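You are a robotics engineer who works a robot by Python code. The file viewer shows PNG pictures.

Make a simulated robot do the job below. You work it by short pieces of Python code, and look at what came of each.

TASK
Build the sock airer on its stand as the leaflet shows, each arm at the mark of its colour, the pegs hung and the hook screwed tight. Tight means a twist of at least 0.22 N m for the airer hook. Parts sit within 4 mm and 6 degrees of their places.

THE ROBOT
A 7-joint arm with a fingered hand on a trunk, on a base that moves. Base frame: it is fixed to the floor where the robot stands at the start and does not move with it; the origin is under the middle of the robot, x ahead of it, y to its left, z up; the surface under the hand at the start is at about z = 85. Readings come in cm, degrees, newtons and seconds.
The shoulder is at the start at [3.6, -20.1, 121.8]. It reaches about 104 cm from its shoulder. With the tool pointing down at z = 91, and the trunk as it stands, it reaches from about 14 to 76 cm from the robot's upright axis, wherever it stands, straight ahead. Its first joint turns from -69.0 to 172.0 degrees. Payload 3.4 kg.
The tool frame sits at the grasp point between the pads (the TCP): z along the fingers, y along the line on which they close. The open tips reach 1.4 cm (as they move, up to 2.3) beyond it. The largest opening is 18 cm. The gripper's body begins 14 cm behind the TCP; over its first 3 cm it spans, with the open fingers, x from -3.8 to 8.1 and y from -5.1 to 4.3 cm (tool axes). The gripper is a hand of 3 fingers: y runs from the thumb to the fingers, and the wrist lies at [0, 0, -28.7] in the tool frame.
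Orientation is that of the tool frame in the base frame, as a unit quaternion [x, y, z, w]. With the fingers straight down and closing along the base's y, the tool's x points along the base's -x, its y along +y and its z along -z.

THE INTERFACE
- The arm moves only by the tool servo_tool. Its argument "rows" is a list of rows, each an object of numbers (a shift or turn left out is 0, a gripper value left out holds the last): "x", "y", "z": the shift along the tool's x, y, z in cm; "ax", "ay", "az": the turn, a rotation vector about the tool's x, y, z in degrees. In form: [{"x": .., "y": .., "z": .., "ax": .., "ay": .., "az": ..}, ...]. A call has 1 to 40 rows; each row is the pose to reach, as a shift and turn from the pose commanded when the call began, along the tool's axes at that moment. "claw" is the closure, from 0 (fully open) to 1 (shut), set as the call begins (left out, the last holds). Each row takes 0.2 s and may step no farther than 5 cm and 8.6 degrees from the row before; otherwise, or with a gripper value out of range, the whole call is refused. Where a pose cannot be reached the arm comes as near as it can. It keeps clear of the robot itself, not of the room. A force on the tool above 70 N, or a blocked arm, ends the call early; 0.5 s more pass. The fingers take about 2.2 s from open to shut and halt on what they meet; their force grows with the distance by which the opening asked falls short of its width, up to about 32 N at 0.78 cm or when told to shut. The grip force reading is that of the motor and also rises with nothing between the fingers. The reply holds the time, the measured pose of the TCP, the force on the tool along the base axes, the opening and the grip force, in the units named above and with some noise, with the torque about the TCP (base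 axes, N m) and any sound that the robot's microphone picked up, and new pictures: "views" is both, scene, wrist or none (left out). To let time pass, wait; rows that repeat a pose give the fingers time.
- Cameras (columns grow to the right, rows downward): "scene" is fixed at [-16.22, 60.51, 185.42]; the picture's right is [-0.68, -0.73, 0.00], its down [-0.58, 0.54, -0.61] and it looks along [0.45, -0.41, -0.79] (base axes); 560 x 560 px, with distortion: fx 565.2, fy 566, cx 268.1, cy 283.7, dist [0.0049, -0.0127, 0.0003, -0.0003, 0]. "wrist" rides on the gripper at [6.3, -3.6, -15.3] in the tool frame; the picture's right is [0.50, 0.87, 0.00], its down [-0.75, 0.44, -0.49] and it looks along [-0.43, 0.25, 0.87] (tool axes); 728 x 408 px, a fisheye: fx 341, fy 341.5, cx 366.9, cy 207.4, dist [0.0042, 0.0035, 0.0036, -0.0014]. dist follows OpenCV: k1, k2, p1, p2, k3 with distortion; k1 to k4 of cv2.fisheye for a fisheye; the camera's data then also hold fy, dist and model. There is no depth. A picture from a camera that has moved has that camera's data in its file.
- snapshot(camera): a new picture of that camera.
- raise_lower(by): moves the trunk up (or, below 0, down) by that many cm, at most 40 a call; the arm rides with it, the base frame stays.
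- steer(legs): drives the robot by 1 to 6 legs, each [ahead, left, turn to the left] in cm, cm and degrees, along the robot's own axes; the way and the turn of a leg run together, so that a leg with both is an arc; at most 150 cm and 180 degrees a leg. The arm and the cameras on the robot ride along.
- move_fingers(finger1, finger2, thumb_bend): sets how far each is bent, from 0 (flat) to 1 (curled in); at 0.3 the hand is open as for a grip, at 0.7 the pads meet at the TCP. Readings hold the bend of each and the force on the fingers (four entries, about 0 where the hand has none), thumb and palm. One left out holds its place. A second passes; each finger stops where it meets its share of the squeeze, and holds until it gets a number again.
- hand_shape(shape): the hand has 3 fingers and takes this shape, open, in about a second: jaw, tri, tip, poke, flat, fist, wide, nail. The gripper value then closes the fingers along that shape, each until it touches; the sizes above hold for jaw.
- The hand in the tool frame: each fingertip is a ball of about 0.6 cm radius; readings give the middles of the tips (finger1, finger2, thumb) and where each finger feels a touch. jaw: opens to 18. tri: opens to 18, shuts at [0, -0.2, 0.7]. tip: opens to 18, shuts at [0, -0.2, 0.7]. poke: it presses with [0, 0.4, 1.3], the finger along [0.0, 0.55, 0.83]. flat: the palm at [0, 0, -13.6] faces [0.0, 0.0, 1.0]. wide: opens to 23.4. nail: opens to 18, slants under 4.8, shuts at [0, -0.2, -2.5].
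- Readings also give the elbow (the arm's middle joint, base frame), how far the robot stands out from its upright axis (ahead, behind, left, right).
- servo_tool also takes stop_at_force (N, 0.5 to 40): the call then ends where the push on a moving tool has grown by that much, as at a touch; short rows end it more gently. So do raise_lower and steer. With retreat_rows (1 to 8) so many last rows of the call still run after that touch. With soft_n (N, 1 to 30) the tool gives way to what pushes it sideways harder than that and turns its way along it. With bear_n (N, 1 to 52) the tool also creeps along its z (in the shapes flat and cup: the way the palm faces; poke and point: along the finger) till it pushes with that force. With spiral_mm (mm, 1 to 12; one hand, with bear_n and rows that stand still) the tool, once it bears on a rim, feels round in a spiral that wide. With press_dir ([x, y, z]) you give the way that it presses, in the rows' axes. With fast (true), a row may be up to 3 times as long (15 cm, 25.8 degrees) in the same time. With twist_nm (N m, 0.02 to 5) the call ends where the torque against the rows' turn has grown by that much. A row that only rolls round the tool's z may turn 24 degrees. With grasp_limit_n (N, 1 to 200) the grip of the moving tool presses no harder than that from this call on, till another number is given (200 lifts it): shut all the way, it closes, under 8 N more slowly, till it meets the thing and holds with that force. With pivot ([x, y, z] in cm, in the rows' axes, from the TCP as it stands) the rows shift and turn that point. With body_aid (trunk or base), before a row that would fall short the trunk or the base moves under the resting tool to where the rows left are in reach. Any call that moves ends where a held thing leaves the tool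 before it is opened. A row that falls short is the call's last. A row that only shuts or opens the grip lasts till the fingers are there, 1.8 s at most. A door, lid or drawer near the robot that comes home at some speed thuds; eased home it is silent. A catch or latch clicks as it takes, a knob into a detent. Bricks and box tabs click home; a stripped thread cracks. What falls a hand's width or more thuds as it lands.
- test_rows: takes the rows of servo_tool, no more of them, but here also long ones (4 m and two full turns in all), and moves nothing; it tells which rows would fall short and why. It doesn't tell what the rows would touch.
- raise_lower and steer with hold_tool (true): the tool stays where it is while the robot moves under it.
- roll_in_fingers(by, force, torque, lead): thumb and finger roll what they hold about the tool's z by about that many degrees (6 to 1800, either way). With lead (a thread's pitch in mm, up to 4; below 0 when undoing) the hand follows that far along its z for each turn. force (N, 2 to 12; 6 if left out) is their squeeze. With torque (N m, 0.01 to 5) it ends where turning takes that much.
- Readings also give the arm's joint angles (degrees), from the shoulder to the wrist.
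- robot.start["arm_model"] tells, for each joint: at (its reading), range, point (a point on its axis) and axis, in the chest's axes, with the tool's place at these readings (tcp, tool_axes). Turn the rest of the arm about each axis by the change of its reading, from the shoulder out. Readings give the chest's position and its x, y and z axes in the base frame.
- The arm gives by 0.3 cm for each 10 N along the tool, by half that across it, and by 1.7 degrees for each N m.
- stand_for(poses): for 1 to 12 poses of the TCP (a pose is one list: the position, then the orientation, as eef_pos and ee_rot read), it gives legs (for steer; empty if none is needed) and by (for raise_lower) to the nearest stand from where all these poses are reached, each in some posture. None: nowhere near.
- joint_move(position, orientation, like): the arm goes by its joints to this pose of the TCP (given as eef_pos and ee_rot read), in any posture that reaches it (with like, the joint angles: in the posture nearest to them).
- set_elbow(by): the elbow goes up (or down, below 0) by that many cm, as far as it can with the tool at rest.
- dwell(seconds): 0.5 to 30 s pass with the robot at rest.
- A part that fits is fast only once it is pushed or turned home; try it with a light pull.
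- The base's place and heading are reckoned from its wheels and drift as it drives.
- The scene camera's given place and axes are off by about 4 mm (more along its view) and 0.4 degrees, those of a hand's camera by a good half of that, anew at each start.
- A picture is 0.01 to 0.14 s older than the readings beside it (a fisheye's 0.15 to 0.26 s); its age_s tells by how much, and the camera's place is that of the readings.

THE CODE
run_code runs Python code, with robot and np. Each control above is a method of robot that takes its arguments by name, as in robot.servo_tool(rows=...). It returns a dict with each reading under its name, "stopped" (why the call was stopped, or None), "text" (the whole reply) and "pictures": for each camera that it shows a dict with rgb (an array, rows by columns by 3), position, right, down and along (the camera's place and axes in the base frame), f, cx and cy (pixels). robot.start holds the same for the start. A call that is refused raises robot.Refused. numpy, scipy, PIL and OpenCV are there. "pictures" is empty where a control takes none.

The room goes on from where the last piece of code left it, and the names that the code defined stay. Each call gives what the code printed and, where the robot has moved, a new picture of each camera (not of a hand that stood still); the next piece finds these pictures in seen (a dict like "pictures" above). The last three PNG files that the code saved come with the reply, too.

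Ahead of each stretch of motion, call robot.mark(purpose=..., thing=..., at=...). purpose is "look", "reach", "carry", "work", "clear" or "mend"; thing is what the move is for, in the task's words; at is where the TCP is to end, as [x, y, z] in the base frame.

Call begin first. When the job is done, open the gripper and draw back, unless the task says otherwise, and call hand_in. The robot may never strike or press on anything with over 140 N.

Request:
begin()

```text
The code runs in /workdir/runs/start0.
clock: 0.0
eef_pos: [38.83, -21.78, 121.7]
ee_rot: [0.0, 1.0, 0.002, 0.0]
wrist_force: [0.6, 0.7, 0.6]
wrist_torque: [-0.02, 0.0, 0.01]
opening: 17.97
grip_force: 0.0
shape: jaw
bend: [0.3, 0.3, 0.3]
finger forces: [0.0, 0.1, 0.1, 0.1, 0.0, 0.0]
fingertips: [[8.36, 4.87, 0.75], [-8.27, 4.74, 0.72], [0.03, -9.6, 0.63]]
joint angles: [-2.2, 143.5, 21.0, 109.1, -36.4, 81.9, 118.2]
elbow: [9.49, -42.06, 153.09]
trunk travel left (down, up): [-32.5, 21.7]
robot x, y, heading: [-0.14, 0.11, -0.1]
stands out: [48.0, 25.5, 23.8, 51.2]
chest position: [1.8, -0.53, 121.89]
chest axes: [[0.9985, 0.0002, -0.0541], [0.0, 1.0, 0.0043], [0.0541, -0.0043, 0.9985]]
at 0 s; pictures: scene, wrist
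```

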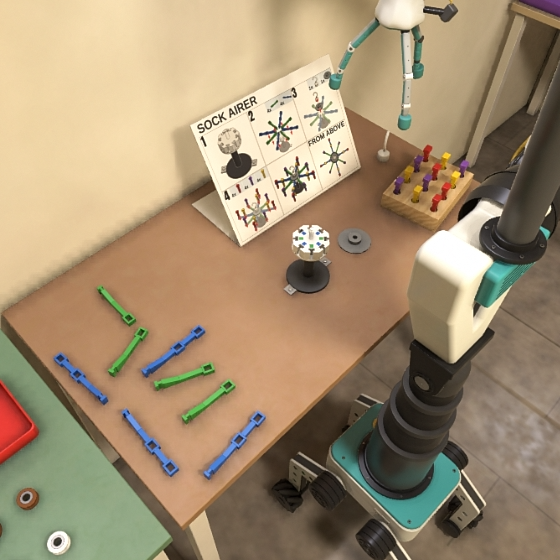

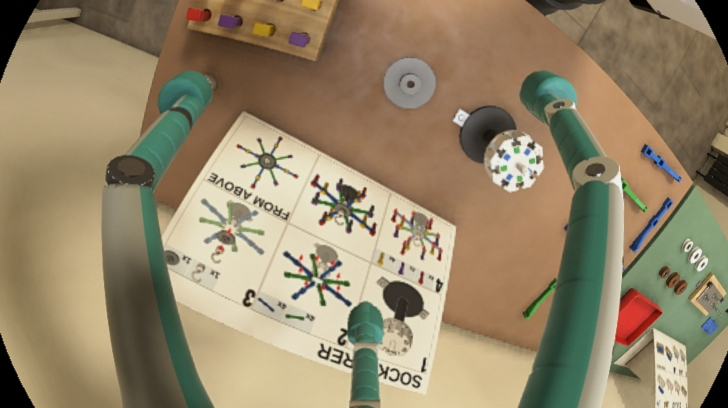

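```python
from PIL import Image
import cv2, json
print(robot.start.keys())
print({k:v for k,v in robot.start.items() if k not in ('pictures','text')})
P=robot.start['pictures']
for k in P: print(k,{a:b for a,b in P[k].items() if a!='rgb'})
def crop(rgb,x0,y0,x1,y1,s,name,rot=None):
    im=Image.fromarray(rgb).crop((x0,y0,x1,y1)).resize((int((x1-x0)*s),int((y1-y0)*s)),Image.LANCZOS)
    if rot: im=im.rotate(rot,expand=True)
    im.save(name)
crop(P['scene']['rgb'],180,40,380,260,5,'a.png')
crop(P['wrist']['rgb'],150,100,470,408,4,'b.png',180)
crop(P['scene']['rgb'],260,110,490,310,5,'c.png')
```

```text
dict_keys(['stopped', 'text', 'clock', 'eef_pos', 'ee_rot', 'wrist_force', 'wrist_torque', 'opening', 'grip_force', 'shape', 'bend', 'finger forces', 'fingertips', 'joint angles', 'elbow', 'trunk travel left (down, up)', 'robot x, y, heading', 'stands out', 'chest position', 'chest axes', 'pictures', 'arm_model'])
{'stopped': None, 'clock': 0.0, 'eef_pos': [38.83, -21.78, 121.7], 'ee_rot': [0.0, 1.0, 0.002, 0.0], 'wrist_force': [0.6, 0.7, 0.6], 'wrist_torque': [-0.02, 0.0, 0.01], 'opening': 17.97, 'grip_force': 0.0, 'shape': 'jaw', 'bend': [0.3, 0.3, 0.3], 'finger forces': [0.0, 0.1, 0.1, 0.1, 0.0, 0.0], 'fingertips': [[8.36, 4.87, 0.75], [-8.27, 4.74, 0.72], [0.03, -9.6, 0.63]], 'joint angles': [-2.2, 143.5, 21.0, 109.1, -36.4, 81.9, 118.2], 'elbow': [9.49, -42.06, 153.09], 'trunk travel left (down, up)': [-32.5, 21.7], 'robot x, y, heading': [-0.14, 0.11, -0.1], 'stands out': [48.0, 25.5, 23.8, 51.2], 'chest position': [1.8, -0.53, 121.89], 'chest axes': [[0.9985, 0.0002, -0.0541], [0.0, 1.0, 0.0043], [0.0541, -0.0043, 0.9985]], 'arm_model': {'at': [-2.15, 143.49, 21.0, 109.08, -36.45, 81.91, 118.25], 'range': [[-66.0, 170.0], [-23.0, 147.0], [-147.0, 147.0], [2.0, 144.0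], [-164.0, 164.0], [-115.0, 115.0], [-172.0, 172.0]], 'point': [[1.76, -12.08, 0.1], [1.76, -19.57, 0.13], [2.09, -26.4, 9.44], [5.87, -41.41, 31.71], [16.95, -37.6, 33.27], [35.07, -20.5, 30.77], [35.38, -20.53, 25.28]], 'axis': [[-0.0002, -1.0, 0.0043], [-0.9994, 0.0004, 0.0356], [0.0285, -0.5915, 0.8058], [-0.3382, 0.7529, 0.5647], [0.8797, 0.4661, -0.0946], [-0.4707, 0.8817, -0.0328], [0.0563, -0.0071, -0.9984]], 'slides': [False, False, False, False, False, False, False], 'tcp': [36.69, -20.7, 2.09], 'tool_axes': [[-0.9984, 0.0017, -0.0563], [0.0021, 1.0, -0.007], [0.0563, -0.0071, -0.9984]]}}
scene {'position': array([-16.22,  60.51, 185.42]), 'right': array([-0.68  , -0.7332,  0.    ]), 'down': array([-0.5819,  0.5397, -0.6084]), 'along': array([ 0.4461, -0.4137, -0.7936]), 'f': 565.2, 'cx': 268.1, 'cy': 283.7, 'fy': 566.0, 'dist': array([ 0.0049, -0.0127,  0.0003, -0.0003,  0.    ]), 'model': 'radial', 'age_s': 0.103}
wrist {'position': array([ 32.5 , -25.41, 137.  ]), 'right': array([-0.4994,  0.8664,  0.0012]), 'down': array([0.7543, 0.4342, 0.4926]), 'along': array([ 0.4262,  0.2469, -0.8703]), 'f': 341.0, 'cx': 366.9, 'cy': 207.4, 'fy': 341.5, 'dist': array([ 0.0042,  0.0035,  0.0036, -0.0014]), 'model': 'fisheye', 'age_s': 0.195}
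at 0 s; pictures: a.png, b.png, c.png
```

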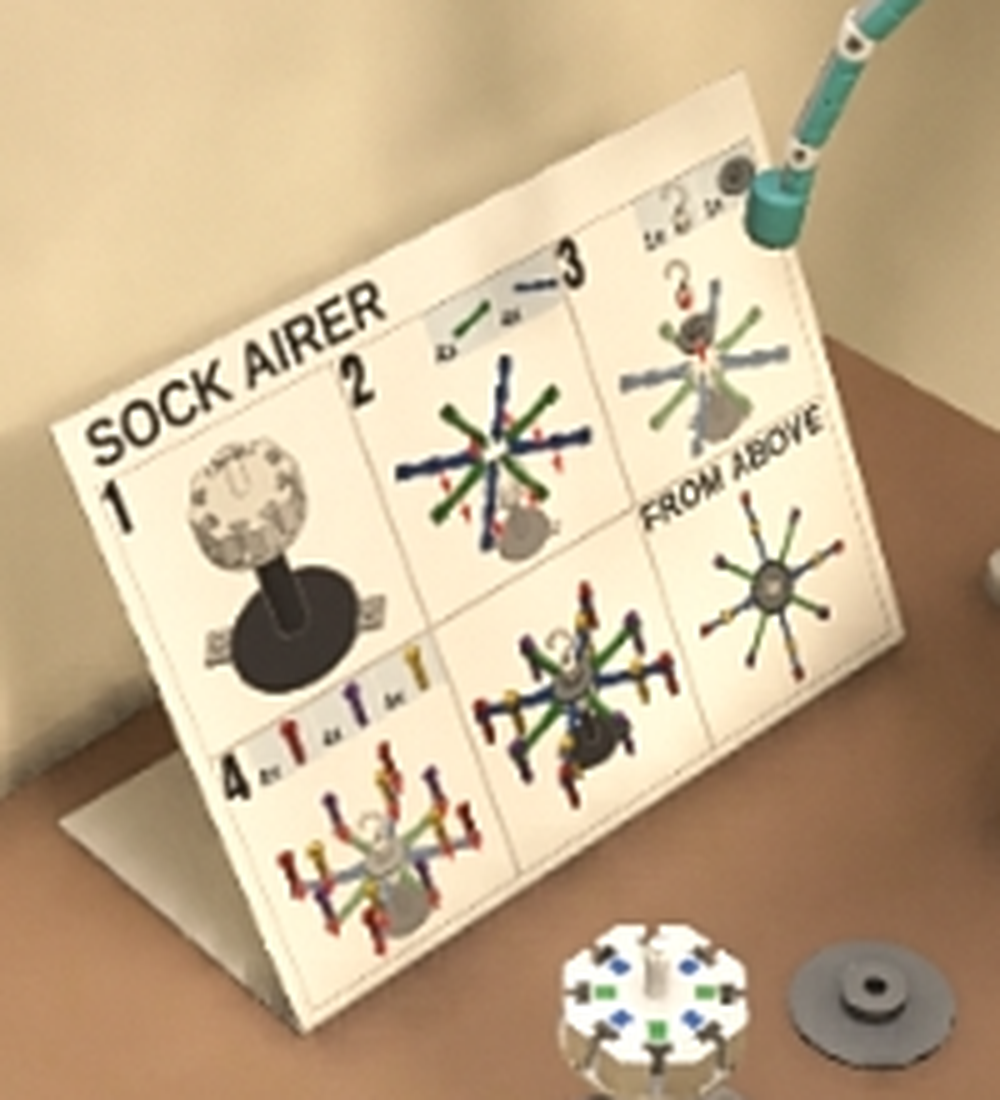

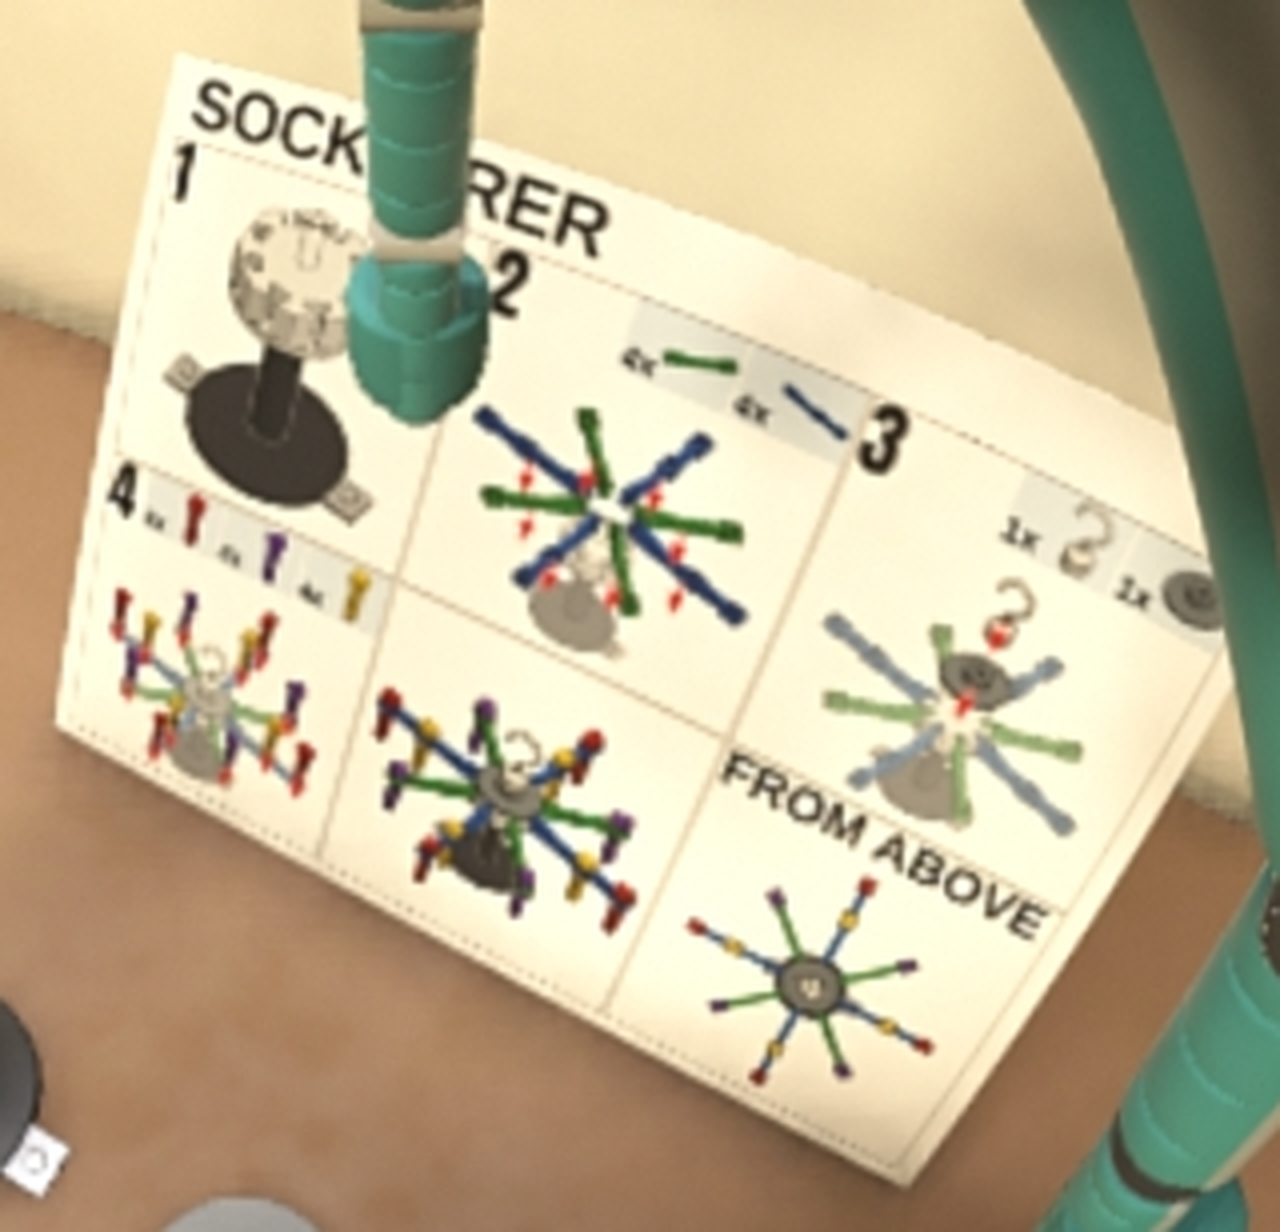

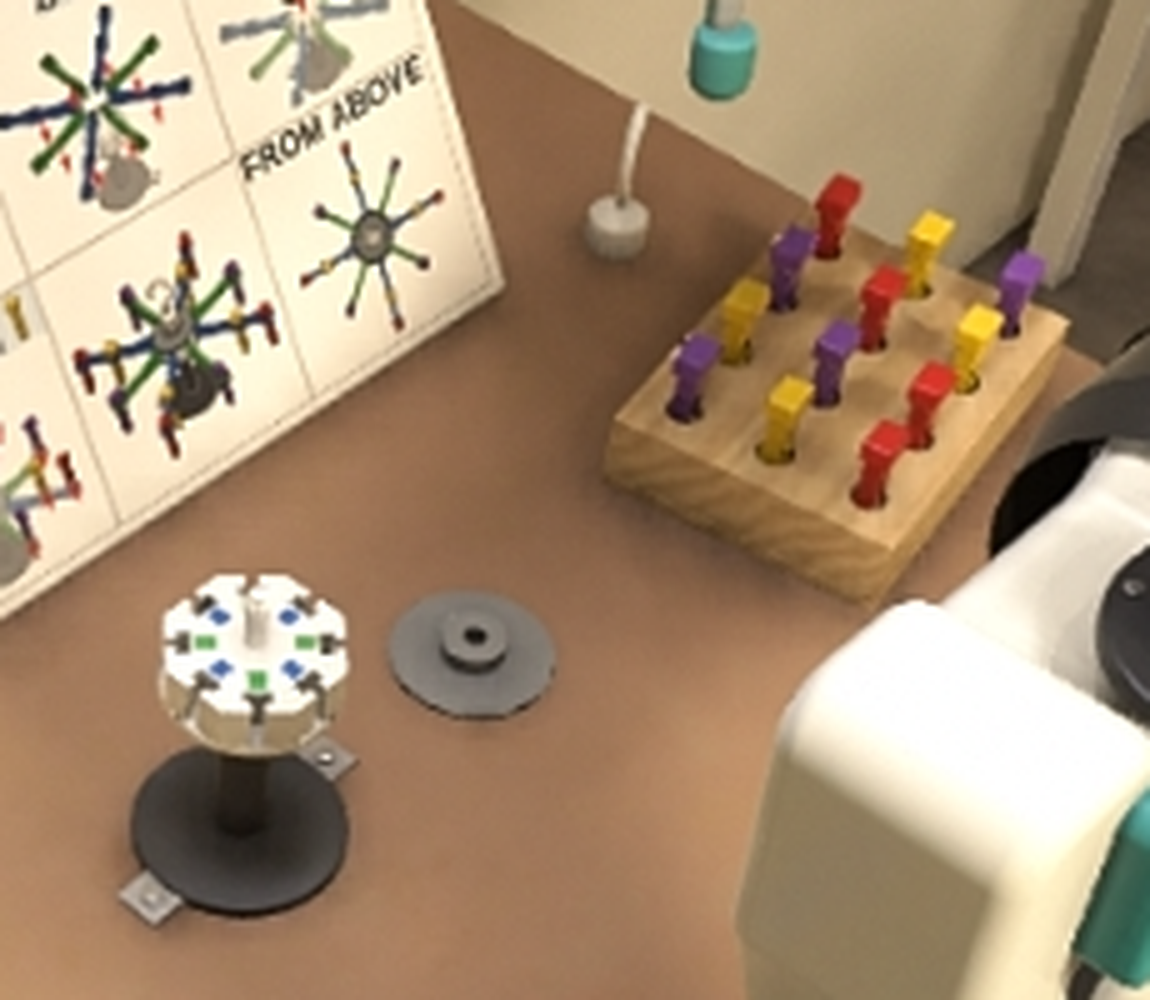

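```python
def snaps(cam,n=6):
    L=[robot.snapshot(camera=cam) for i in range(n)]
    p=dict(L[-1]['pictures'][cam]); 
    p['rgb']=np.mean([l['pictures'][cam]['rgb'].astype(float) for l in L],0).round().astype(np.uint8)
    return p,L[-1]
S0,r=snaps('scene',8); W0,r=snaps('wrist',8)
print(r['text'])
crop(S0['rgb'],40,270,280,490,5,'a.png')
crop(W0['rgb'],440,90,570,210,9,'b.png')
crop(S0['rgb'],275,210,385,305,10,'c.png')
```

```text
taken
at 0 s; pictures: a.png, b.png, c.png
```

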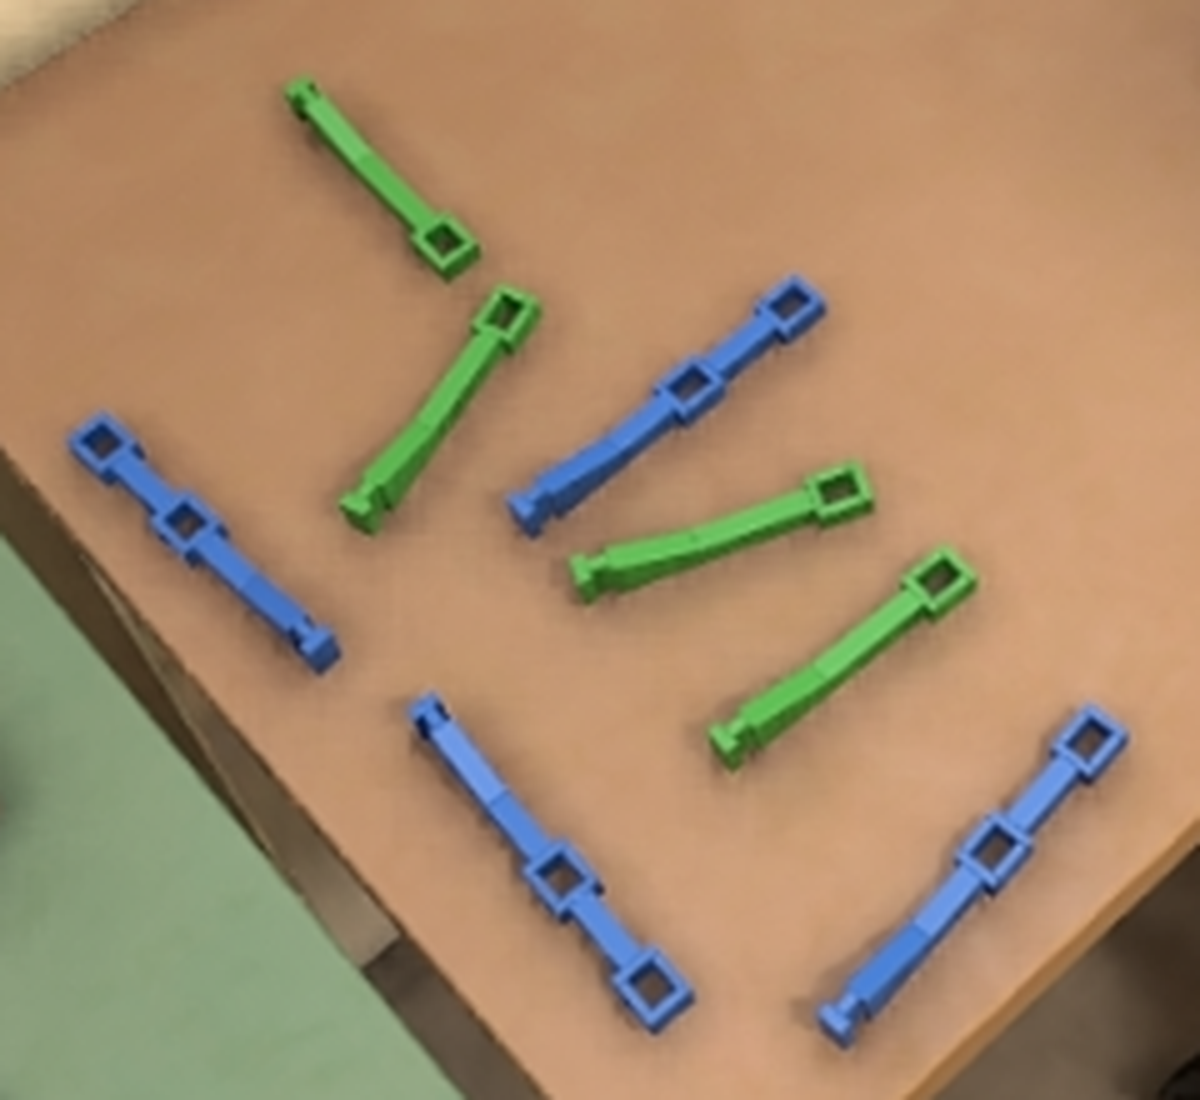

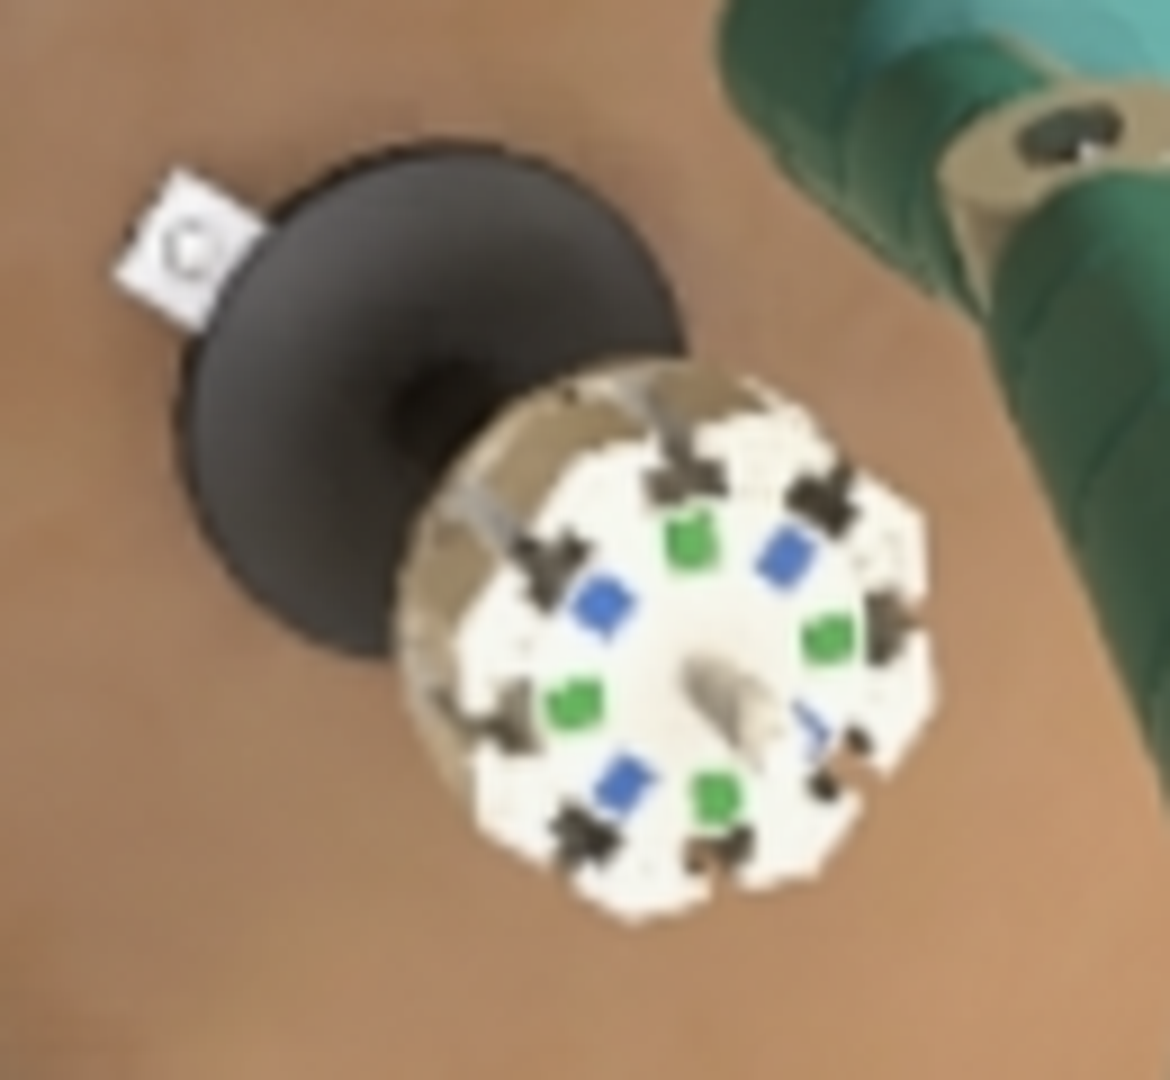

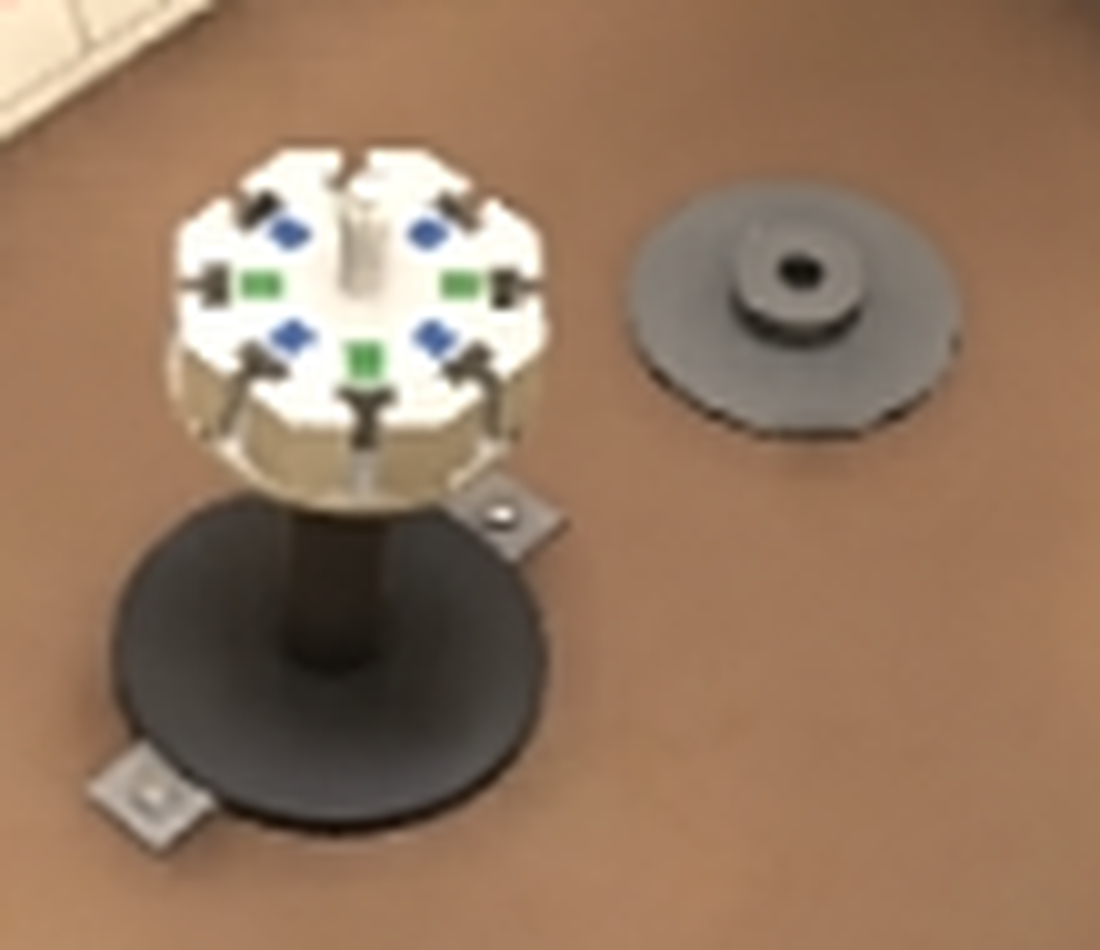

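```python
from scipy.spatial.transform import Rotation as Rot
from scipy.optimize import least_squares
from PIL import ImageDraw
np.set_printoptions(precision=3,suppress=True,linewidth=160)
def camR(c): return np.array([c['right'],c['down'],c['along']])
def proj(c,X):
    X=np.atleast_2d(np.array(X,float)); Y=(X-c['position'])@camR(c).T
    d=c['dist']
    if c['model']=='fisheye':
        r=np.hypot(Y[:,0],Y[:,1]); th=np.arctan2(r,Y[:,2])
        td=th*(1+d[0]*th**2+d[1]*th**4+d[2]*th**6+d[3]*th**8)
        x=Y[:,0]/np.maximum(r,1e-9)*td; y=Y[:,1]/np.maximum(r,1e-9)*td
    else:
        a=Y[:,0]/Y[:,2]; b=Y[:,1]/Y[:,2]; r2=a*a+b*b; k=1+d[0]*r2+d[1]*r2**2+d[4]*r2**3
        x=a*k+2*d[2]*a*b+d[3]*(r2+2*a*a); y=b*k+d[2]*(r2+2*b*b)+2*d[3]*a*b
    return np.stack([c['f']*x+c['cx'],c['fy']*y+c['cy']],1)
def rays(c,uv):
    uv=np.atleast_2d(np.array(uv,float)); x=(uv[:,0]-c['cx'])/c['f']; y=(uv[:,1]-c['cy'])/c['fy']; d=c['dist']
    if c['model']=='fisheye':
        td=np.hypot(x,y); th=td.copy()
        for i in range(10): th=td/(1+d[0]*th**2+d[1]*th**4+d[2]*th**6+d[3]*th**8)
        s=np.sin(th)/np.maximum(td,1e-9); v=np.stack([x*s,y*s,np.cos(th)],1)
    else:
        a,b=x.copy(),y.copy()
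        for i in range(10):
            r2=a*a+b*b; k=1+d[0]*r2+d[1]*r2**2+d[4]*r2**3
            a=(x-2*d[2]*a*b-d[3]*(r2+2*a*a))/k; b=(y-d[2]*(r2+2*b*b)-2*d[3]*a*b)/k
        v=np.stack([a,b,np.ones_like(a)],1); v/=np.linalg.norm(v,axis=1)[:,None]
    return v@camR(c)
def onz(c,uv,z):
    v=rays(c,uv); t=(z-c['position'][2])/v[:,2]; return c['position']+v*t[:,None]
def tri(obs):
    A=np.zeros((3,3)); b=np.zeros(3)
    for c,uv in obs:
        v=rays(c,uv)[0]; M=np.eye(3)-np.outer(v,v); A+=M; b+=M@c['position']
    X=np.linalg.solve(A,b)
    return X,[np.round(proj(c,X)[0]-np.array(uv),2) for c,uv in obs]
def cp(x,y,x0,y0,s): return (x0+x/s-0.5,y0+y/s-0.5)
def ortho(c,cx,cy,z,half,res,name=None,rgb=None,grid=1.0,halfy=None):
    # top view: up = +x, left = +y
    hy=halfy or half
    n=int(2*half/res); m=int(2*hy/res)
    xs=cx+half-(np.arange(n)+.5)*res; ys=cy+hy-(np.arange(m)+.5)*res
    X,Y=np.meshgrid(xs,ys,indexing='ij')
    uv=proj(c,np.stack([X.ravel(),Y.ravel(),np.full(X.size,z)],1)).astype(np.float32).reshape(n,m,2)
    out=cv2.remap(c['rgb'] if rgb is None else rgb,uv[...,0],uv[...,1],cv2.INTER_CUBIC)
    im=Image.fromarray(out); 
    if grid:
        d=ImageDraw.Draw(im)
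        for gx in np.arange(np.ceil((cx-half)/grid)*grid,cx+half,grid):
            py=(cx+half-gx)/res; d.line([(0,py),(8,py)],fill='black'); d.text((10,py-5),'%g'%gx,fill='black')
            for gy in np.arange(np.ceil((cy-hy)/grid)*grid,cy+hy,grid):
                px=(cy+hy-gy)/res; d.line([(px-2,py),(px+2,py)],fill='red'); d.line([(px,py-2),(px,py+2)],fill='red')
        for gy in np.arange(np.ceil((cy-hy)/grid)*grid,cy+hy,grid):
            px=(cy+hy-gy)/res; d.text((px-8,2),'%g'%gy,fill='black')
    if name: im.save(name)
    return im
sc=lambda x,y: cp(x,y,275,210,10); wc=lambda x,y: cp(x,y,440,90,9)
print('screw',tri([(S0,sc(501,514)),(W0,wc(190,248))]))
print('cap hole',tri([(S0,sc(801,271)),(W0,(410.3,84))]))
# marks
sm={'b1':(427,233),'g1':(461,285),'b2':(436,338),'g2':(365,360),'b3':(292,337),'g3':(261,285),'b4':(289,234)}
wm={'b1':(603,603),'g1':(691,542),'b2':(786,557),'g2':(828,638),'g3':(716,797),'b4':(623,784)}
for k in wm: print(k,tri([(S0,sc(*sm[k])),(W0,wc(*wm[k]))]))
ortho(S0,40,15,85,32,0.055,'a.png',grid=5,halfy=40)
```

```text
screw (array([36.237, -5.949, 84.953]), [array([-0.01, -0.02]), array([ 0.04, -0.  ])])
cap hole (array([ 36.014, -15.862,  86.022]), [array([ 0.  , -0.02]), array([0.03, 0.01])])
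b1 (array([36.157, -2.16 , 97.371]), [array([-0.09, -0.07]), array([ 0.07, -0.15])])
g1 (array([34.64 , -1.598, 97.406]), [array([-0.15, -0.1 ]), array([ 0.08, -0.24])])
b2 (array([33.959, -0.135, 97.43 ]), [array([-0.17, -0.11]), array([ 0.09, -0.27])])
g2 (array([34.551,  1.357, 97.4  ]), [array([-0.16, -0.1 ]), array([ 0.08, -0.24])])
g3 (array([37.518,  1.47 , 97.405]), [array([-0.26, -0.18]), array([ 0.12, -0.43])])
b4 (array([38.173, -0.004, 97.37 ]), [array([-0.29, -0.21]), array([ 0.14, -0.51])])
at 0 s; pictures: a.png
```

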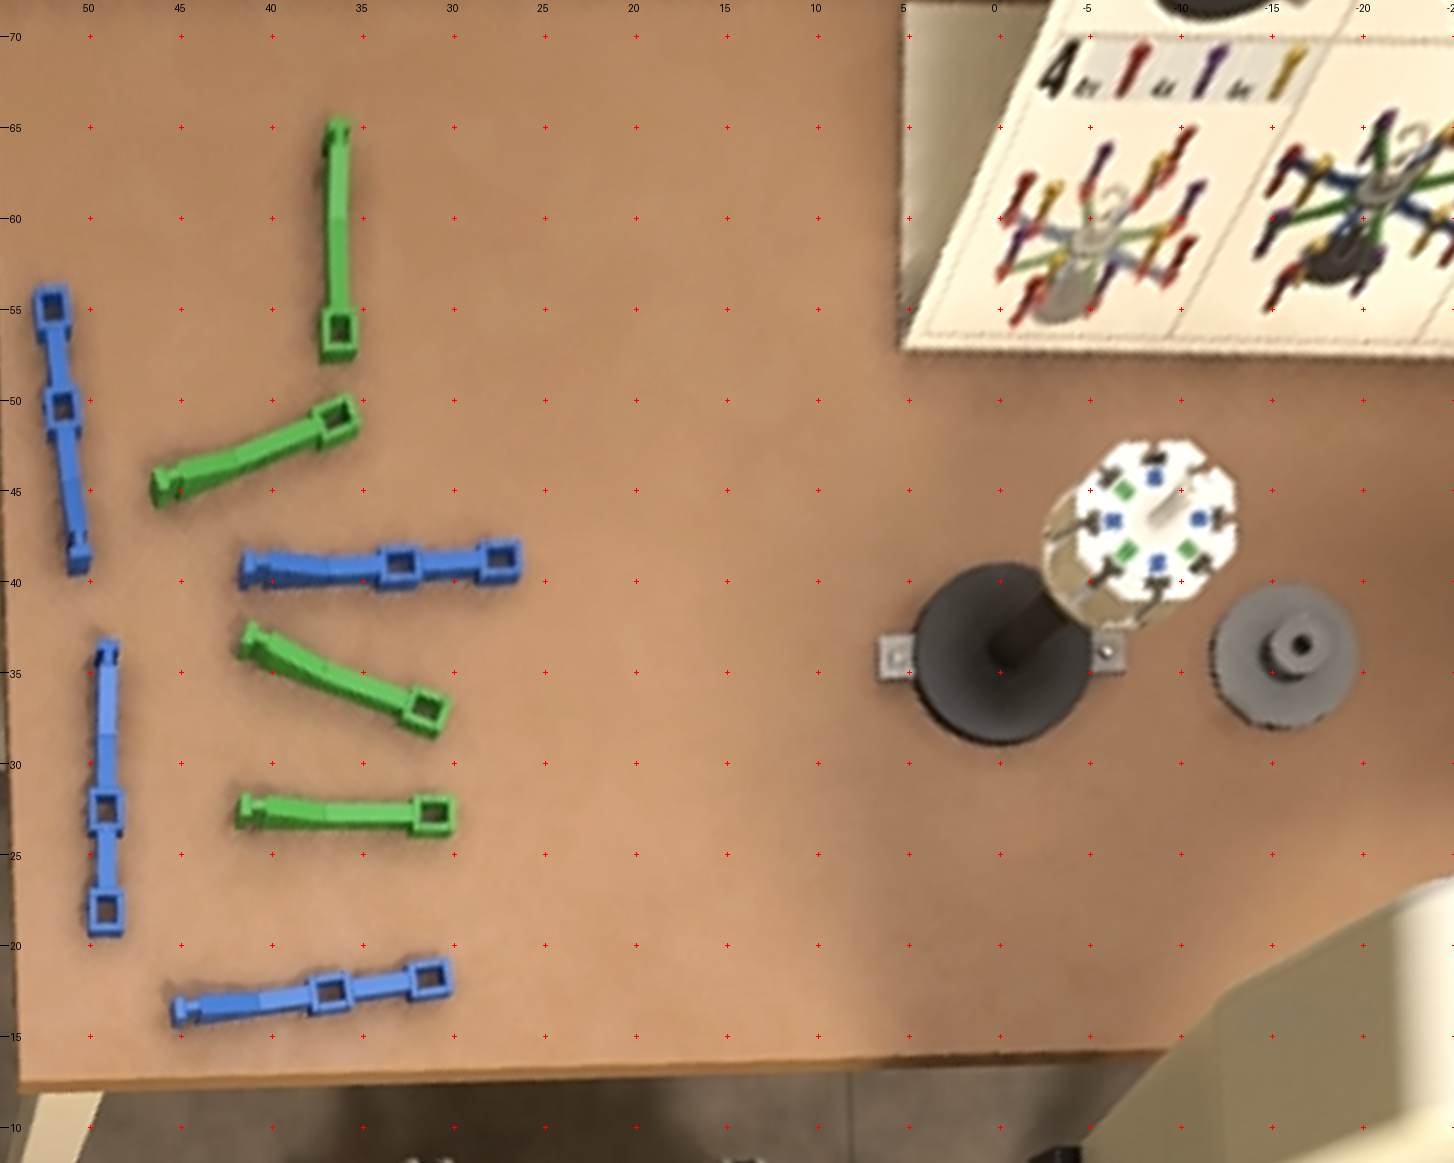

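```python
def Rdown(psi):
    a=np.radians(psi); x=np.array([np.cos(a),np.sin(a),0]); z=np.array([0,0,-1.]); return np.stack([x,np.cross(z,x),z],1)
def qd(psi): return list(Rot.from_matrix(Rdown(psi)).as_quat())
arms={'G1':((60,36.3),0),'G2':((46.5,42),112),'B1':((40.7,37.3),92),'G3':((35.2,37.2),70),'G4':((27.2,37.3),89),'B2':((17,41),97),'B3':((45,51),186),'B4':((32,49),0)}
poses=[[a[0][0],a[0][1],86.5]+qd(a[1]) for a in arms.values()]
hubp=[[36+7*np.cos(np.radians(f)),7*np.sin(np.radians(f)),98]+qd(f+180) for f in (0,90,180,270)]
r=robot.stand_for(poses=poses+hubp); print(r)
pp=[[36,-16,87]+qd(180),[42,-35,90]+qd(180),[32,-46,92]+qd(180),[22,-33,92]+qd(180),[54,0,100]+qd(180),[18,0,100]+qd(180),[36,18,100]+qd(180)]
print(robot.stand_for(poses=pp))
ortho(S0,35,-35,88.5,18,0.035,'a.png',grid=5,halfy=20)
ortho(W0,35,-35,88.5,18,0.035,'b.png',grid=5,halfy=20)
print(onz(S0,[(241,245),(361,167)],84.7))
print(tri([(S0,cp(50,425,180,40,5)),(W0,(427,393))]), tri([(S0,cp(305,1030,180,40,5)),(W0,(456,227))]),tri([(S0,cp(905,635,180,40,5)),(W0,(243,111))]))
```

```text
{'stopped': None, 'text': 'legs: [[0.0, 22.5, 0.0]]\nby: -20.0', 'legs': [[0.0, 22.5, 0.0]], 'by': -20.0, 'pictures': {}}
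{'stopped': None, 'text': 'legs: []\nby: 10.0', 'legs': [], 'by': 10.0, 'pictures': {}}
[[ 53.224   4.866  84.7  ]
 [ 52.264 -36.796  84.7  ]]
(array([ 67.774,   5.267, 111.342]), [array([-0.26, -0.59]), array([ 0.33, -0.74])]) (array([52.951,  5.432, 85.399]), [array([-0.67, -0.62]), array([ 0.31, -1.09])]) (array([ 52.573, -36.89 ,  84.657]), [array([-0.17, -0.13]), array([ 0.07, -0.34])])
at 0 s; pictures: scene, wrist, a.png, b.png
```

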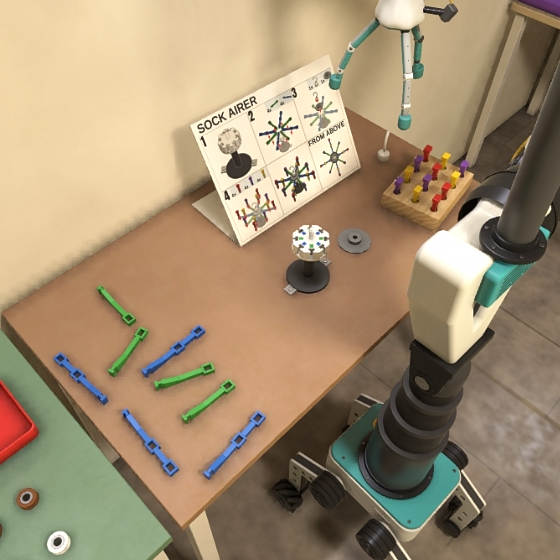

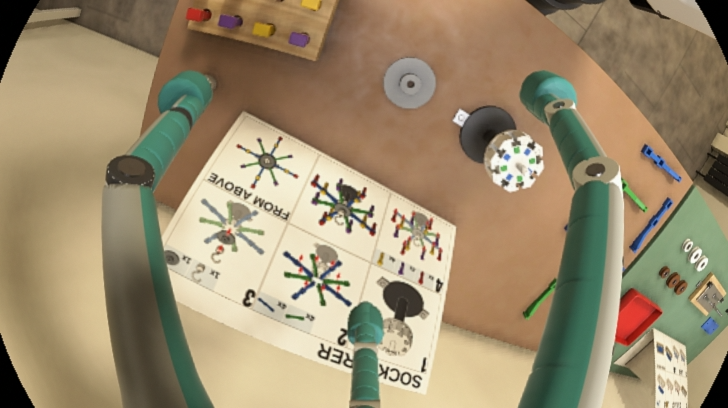

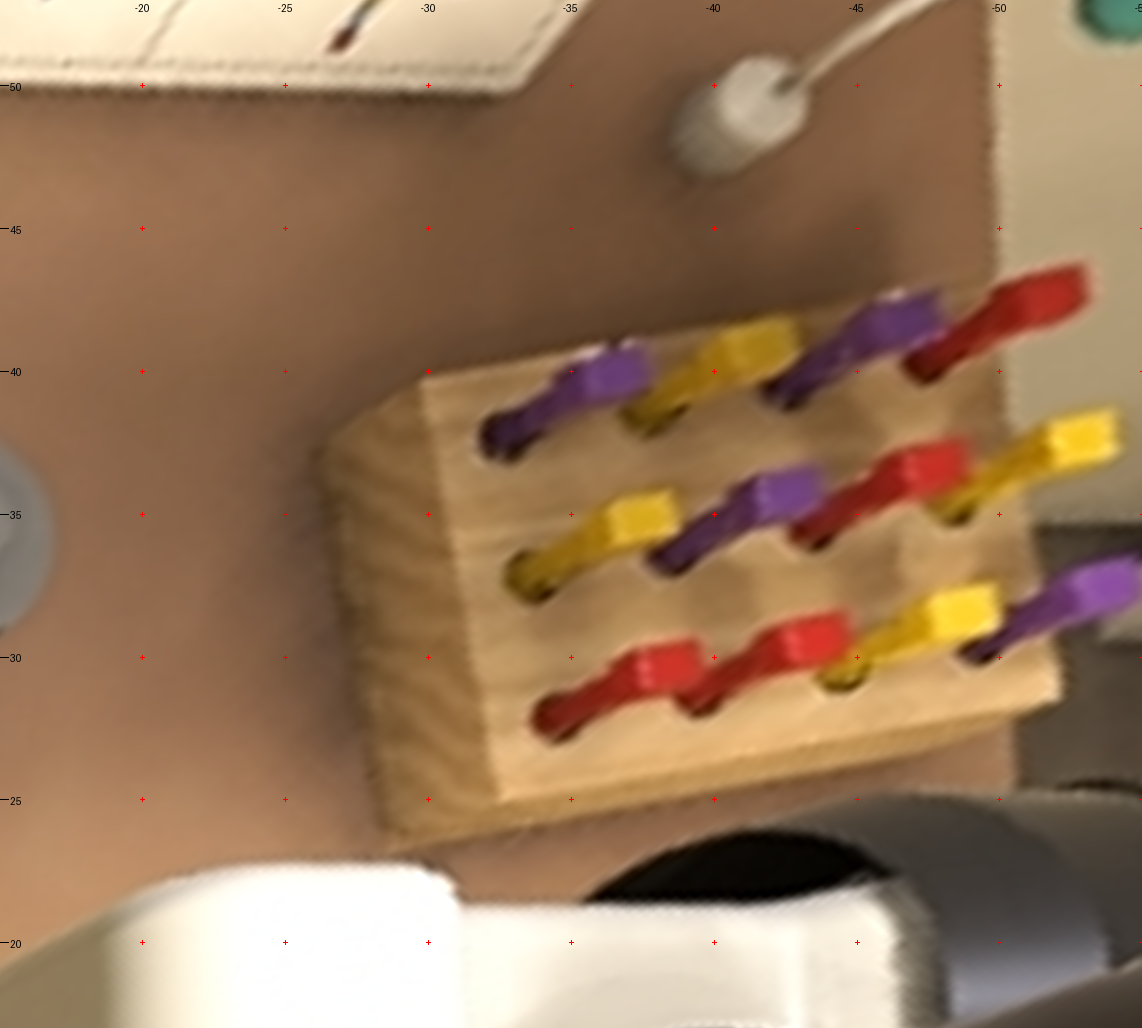

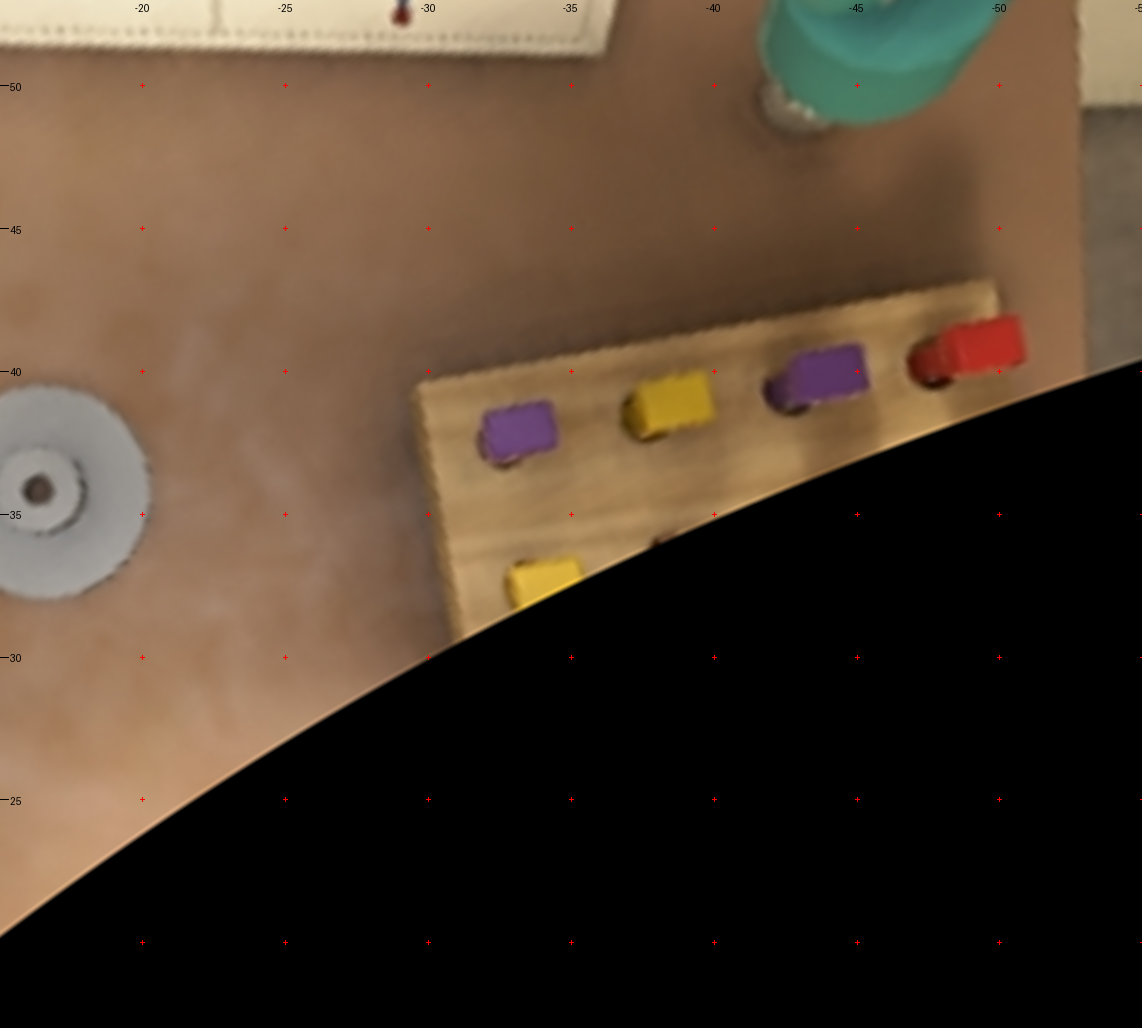

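```python
crop(S0['rgb'],150,360,520,560,3.5,'a.png')
print('wheels',onz(S0,[(287,492),(466,513)],6))
print('table corner',onz(S0,[(181,523),(400,327)],84.7))
for z in (82,75,70,60): print(z,onz(S0,[(186,527),(205,512),(193,559),(218,559)],z)[:,:2].ravel())
AM=robot.start['arm_model']
at=np.array(AM['at']); PT=np.array(AM['point']); AX=np.array(AM['axis']); AX/=np.linalg.norm(AX,axis=1)[:,None]; RG=np.array(AM['range'])
T0=np.eye(4); T0[:3,:3]=np.array(AM['tool_axes']).T; T0[:3,3]=AM['tcp']
def fk(q,cpos,cax):
    T=np.eye(4); pts=[]
    for i in range(7):
        pts.append(T[:3,:3]@PT[i]+T[:3,3])
        R=Rot.from_rotvec(AX[i]*np.radians(q[i]-at[i])).as_matrix(); M=np.eye(4); M[:3,:3]=R; M[:3,3]=PT[i]-R@PT[i]; T=T@M
    C=np.eye(4); C[:3,:3]=np.array(cax).T; C[:3,3]=cpos
    return C@T@T0,(np.array(pts)@C[:3,:3].T+cpos)
def ik(p,R,cpos,cax,q0,free7=True):
    lo=RG[:,0].copy(); hi=RG[:,1].copy()
    if free7: lo[6]=-720;hi[6]=720
    def f(q):
        T,_=fk(q,cpos,cax)
        return np.r_[T[:3,3]-p,30*Rot.from_matrix(T[:3,:3]@R.T).as_rotvec(),0.002*(q[:6]-q0[:6])]
    s=least_squares(f,np.clip(q0,lo+.1,hi-.1),bounds=(lo,hi))
    return s.x,np.linalg.norm(s.fun[:6])
cax=robot.start['chest axes']
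for by,dz in ((22,0),(22,-10),(25,-5)):
    print(by,dz)
    cpos=np.array(robot.start['chest position'])+[0,by,dz]
    for k,a in arms.items():
        q,e=ik(np.r_[a[0],86.],Rdown(a[1]),cpos,cax,at); print(k,q.round(0),round(e,2))
    for f in (0,90,180,270):
        q,e=ik(np.r_[36+7*np.cos(np.radians(f)),7*np.sin(np.radians(f)),100],Rdown(f+180),cpos,cax,at); print(f,q.round(0),round(e,2))
```

```text
wheels [[ 20.702  18.226   6.   ]
 [-20.975 -17.452   6.   ]]
table corner [[13.019 53.522 84.7  ]
 [12.903 -4.651 84.7  ]]
82 [12.688 53.102 12.395 49.115  7.855 55.368  5.001 52.292]
75 [14.645 52.601 14.332 48.344  9.485 55.02   6.438 51.736]
70 [16.042 52.243 15.716 47.793 10.649 54.772  7.464 51.339]
60 [18.837 51.527 18.483 46.691 12.977 54.275  9.516 50.544]
22 0
G1 [-66. 147.  56. 101. -72.  45. 327.] 19.57
G2 [-66. 147.  59. 113. -77.  44. 229.] 20.63
B1 [-66. 147.  60. 118. -80.  48. 255.] 16.51
G3 [-66. 147.  60. 123. -82.  48. 283.] 16.27
G4 [-66. 147.  61. 131. -84.  48. 272.] 16.83
B2 [-66. 147.  63. 139. -86.  44. 273.] 21.37
B3 [-66. 147.  61. 115. -76.  40. 157.] 27.35
B4 [-66. 147.  62. 126. -80.  41. 355.] 25.36
0 [-25. 142.  17. 117. -53.  55. 126.] 0.0
90 [-24. 147.  24. 128. -54.  51.  52.] 0.0
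180 [-11. 131.  13. 139. -64.  58. 322.] 0.0
270 [-10. 128.   4. 126. -63.  61. 214.] 0.0
22 -10
G1 [-66. 147.  66.  98. -71.  56. 328.] 17.21
G2 [-66. 147.  70. 111. -73.  55. 230.] 18.25
B1 [-66. 147.  71. 116. -75.  59. 256.] 14.1
G3 [-66. 147.  73. 122. -76.  60. 284.] 13.84
G4 [-66. 147.  75. 130. -76.  59. 273.] 14.4
B2 [-66. 147.  77. 138. -76.  54. 274.] 18.94
B3 [-66. 147.  70. 114. -73.  48. 158.] 24.96
B4 [-66. 147.  73. 124. -75.  50. 356.] 22.95
0 [-15. 143.  18. 112. -44.  67. 120.] 0.0
90 [-12. 146.  26. 124. -43.  63.  43.] 0.0
180 [  3. 131.  15. 134. -50.  72. 313.] 0.0
270 [  1. 131.   6. 121. -52.  73. 208.] 0.0
25 -5
G1 [-66. 147.  61.  98. -72.  52. 327.] 16.14
G2 [-66. 147.  64. 112. -75.  52. 230.] 17.01
B1 [-66. 147.  65. 117. -78.  56. 256.] 12.88
G3 [-66. 147.  66. 123. -79.  56. 284.] 12.62
G4 [-66. 147.  68. 131. -81.  55. 274.] 13.21
B2 [-66. 147.  70. 140. -82.  51. 275.] 17.8
B3 [-66. 147.  65. 114. -75.  46. 158.] 23.65
B4 [-66. 147.  68. 125. -78.  48. 356.] 21.65
0 [-18. 139.  14. 114. -50.  62. 120.] 0.0
90 [-16. 142.  21. 127. -50.  59.  44.] 0.0
180 [  3. 127.   7. 136. -59.  68. 313.] 0.0
270 [  1. 128.  -1. 122. -58.  68. 207.] 0.0
at 0 s; pictures: a.png
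```

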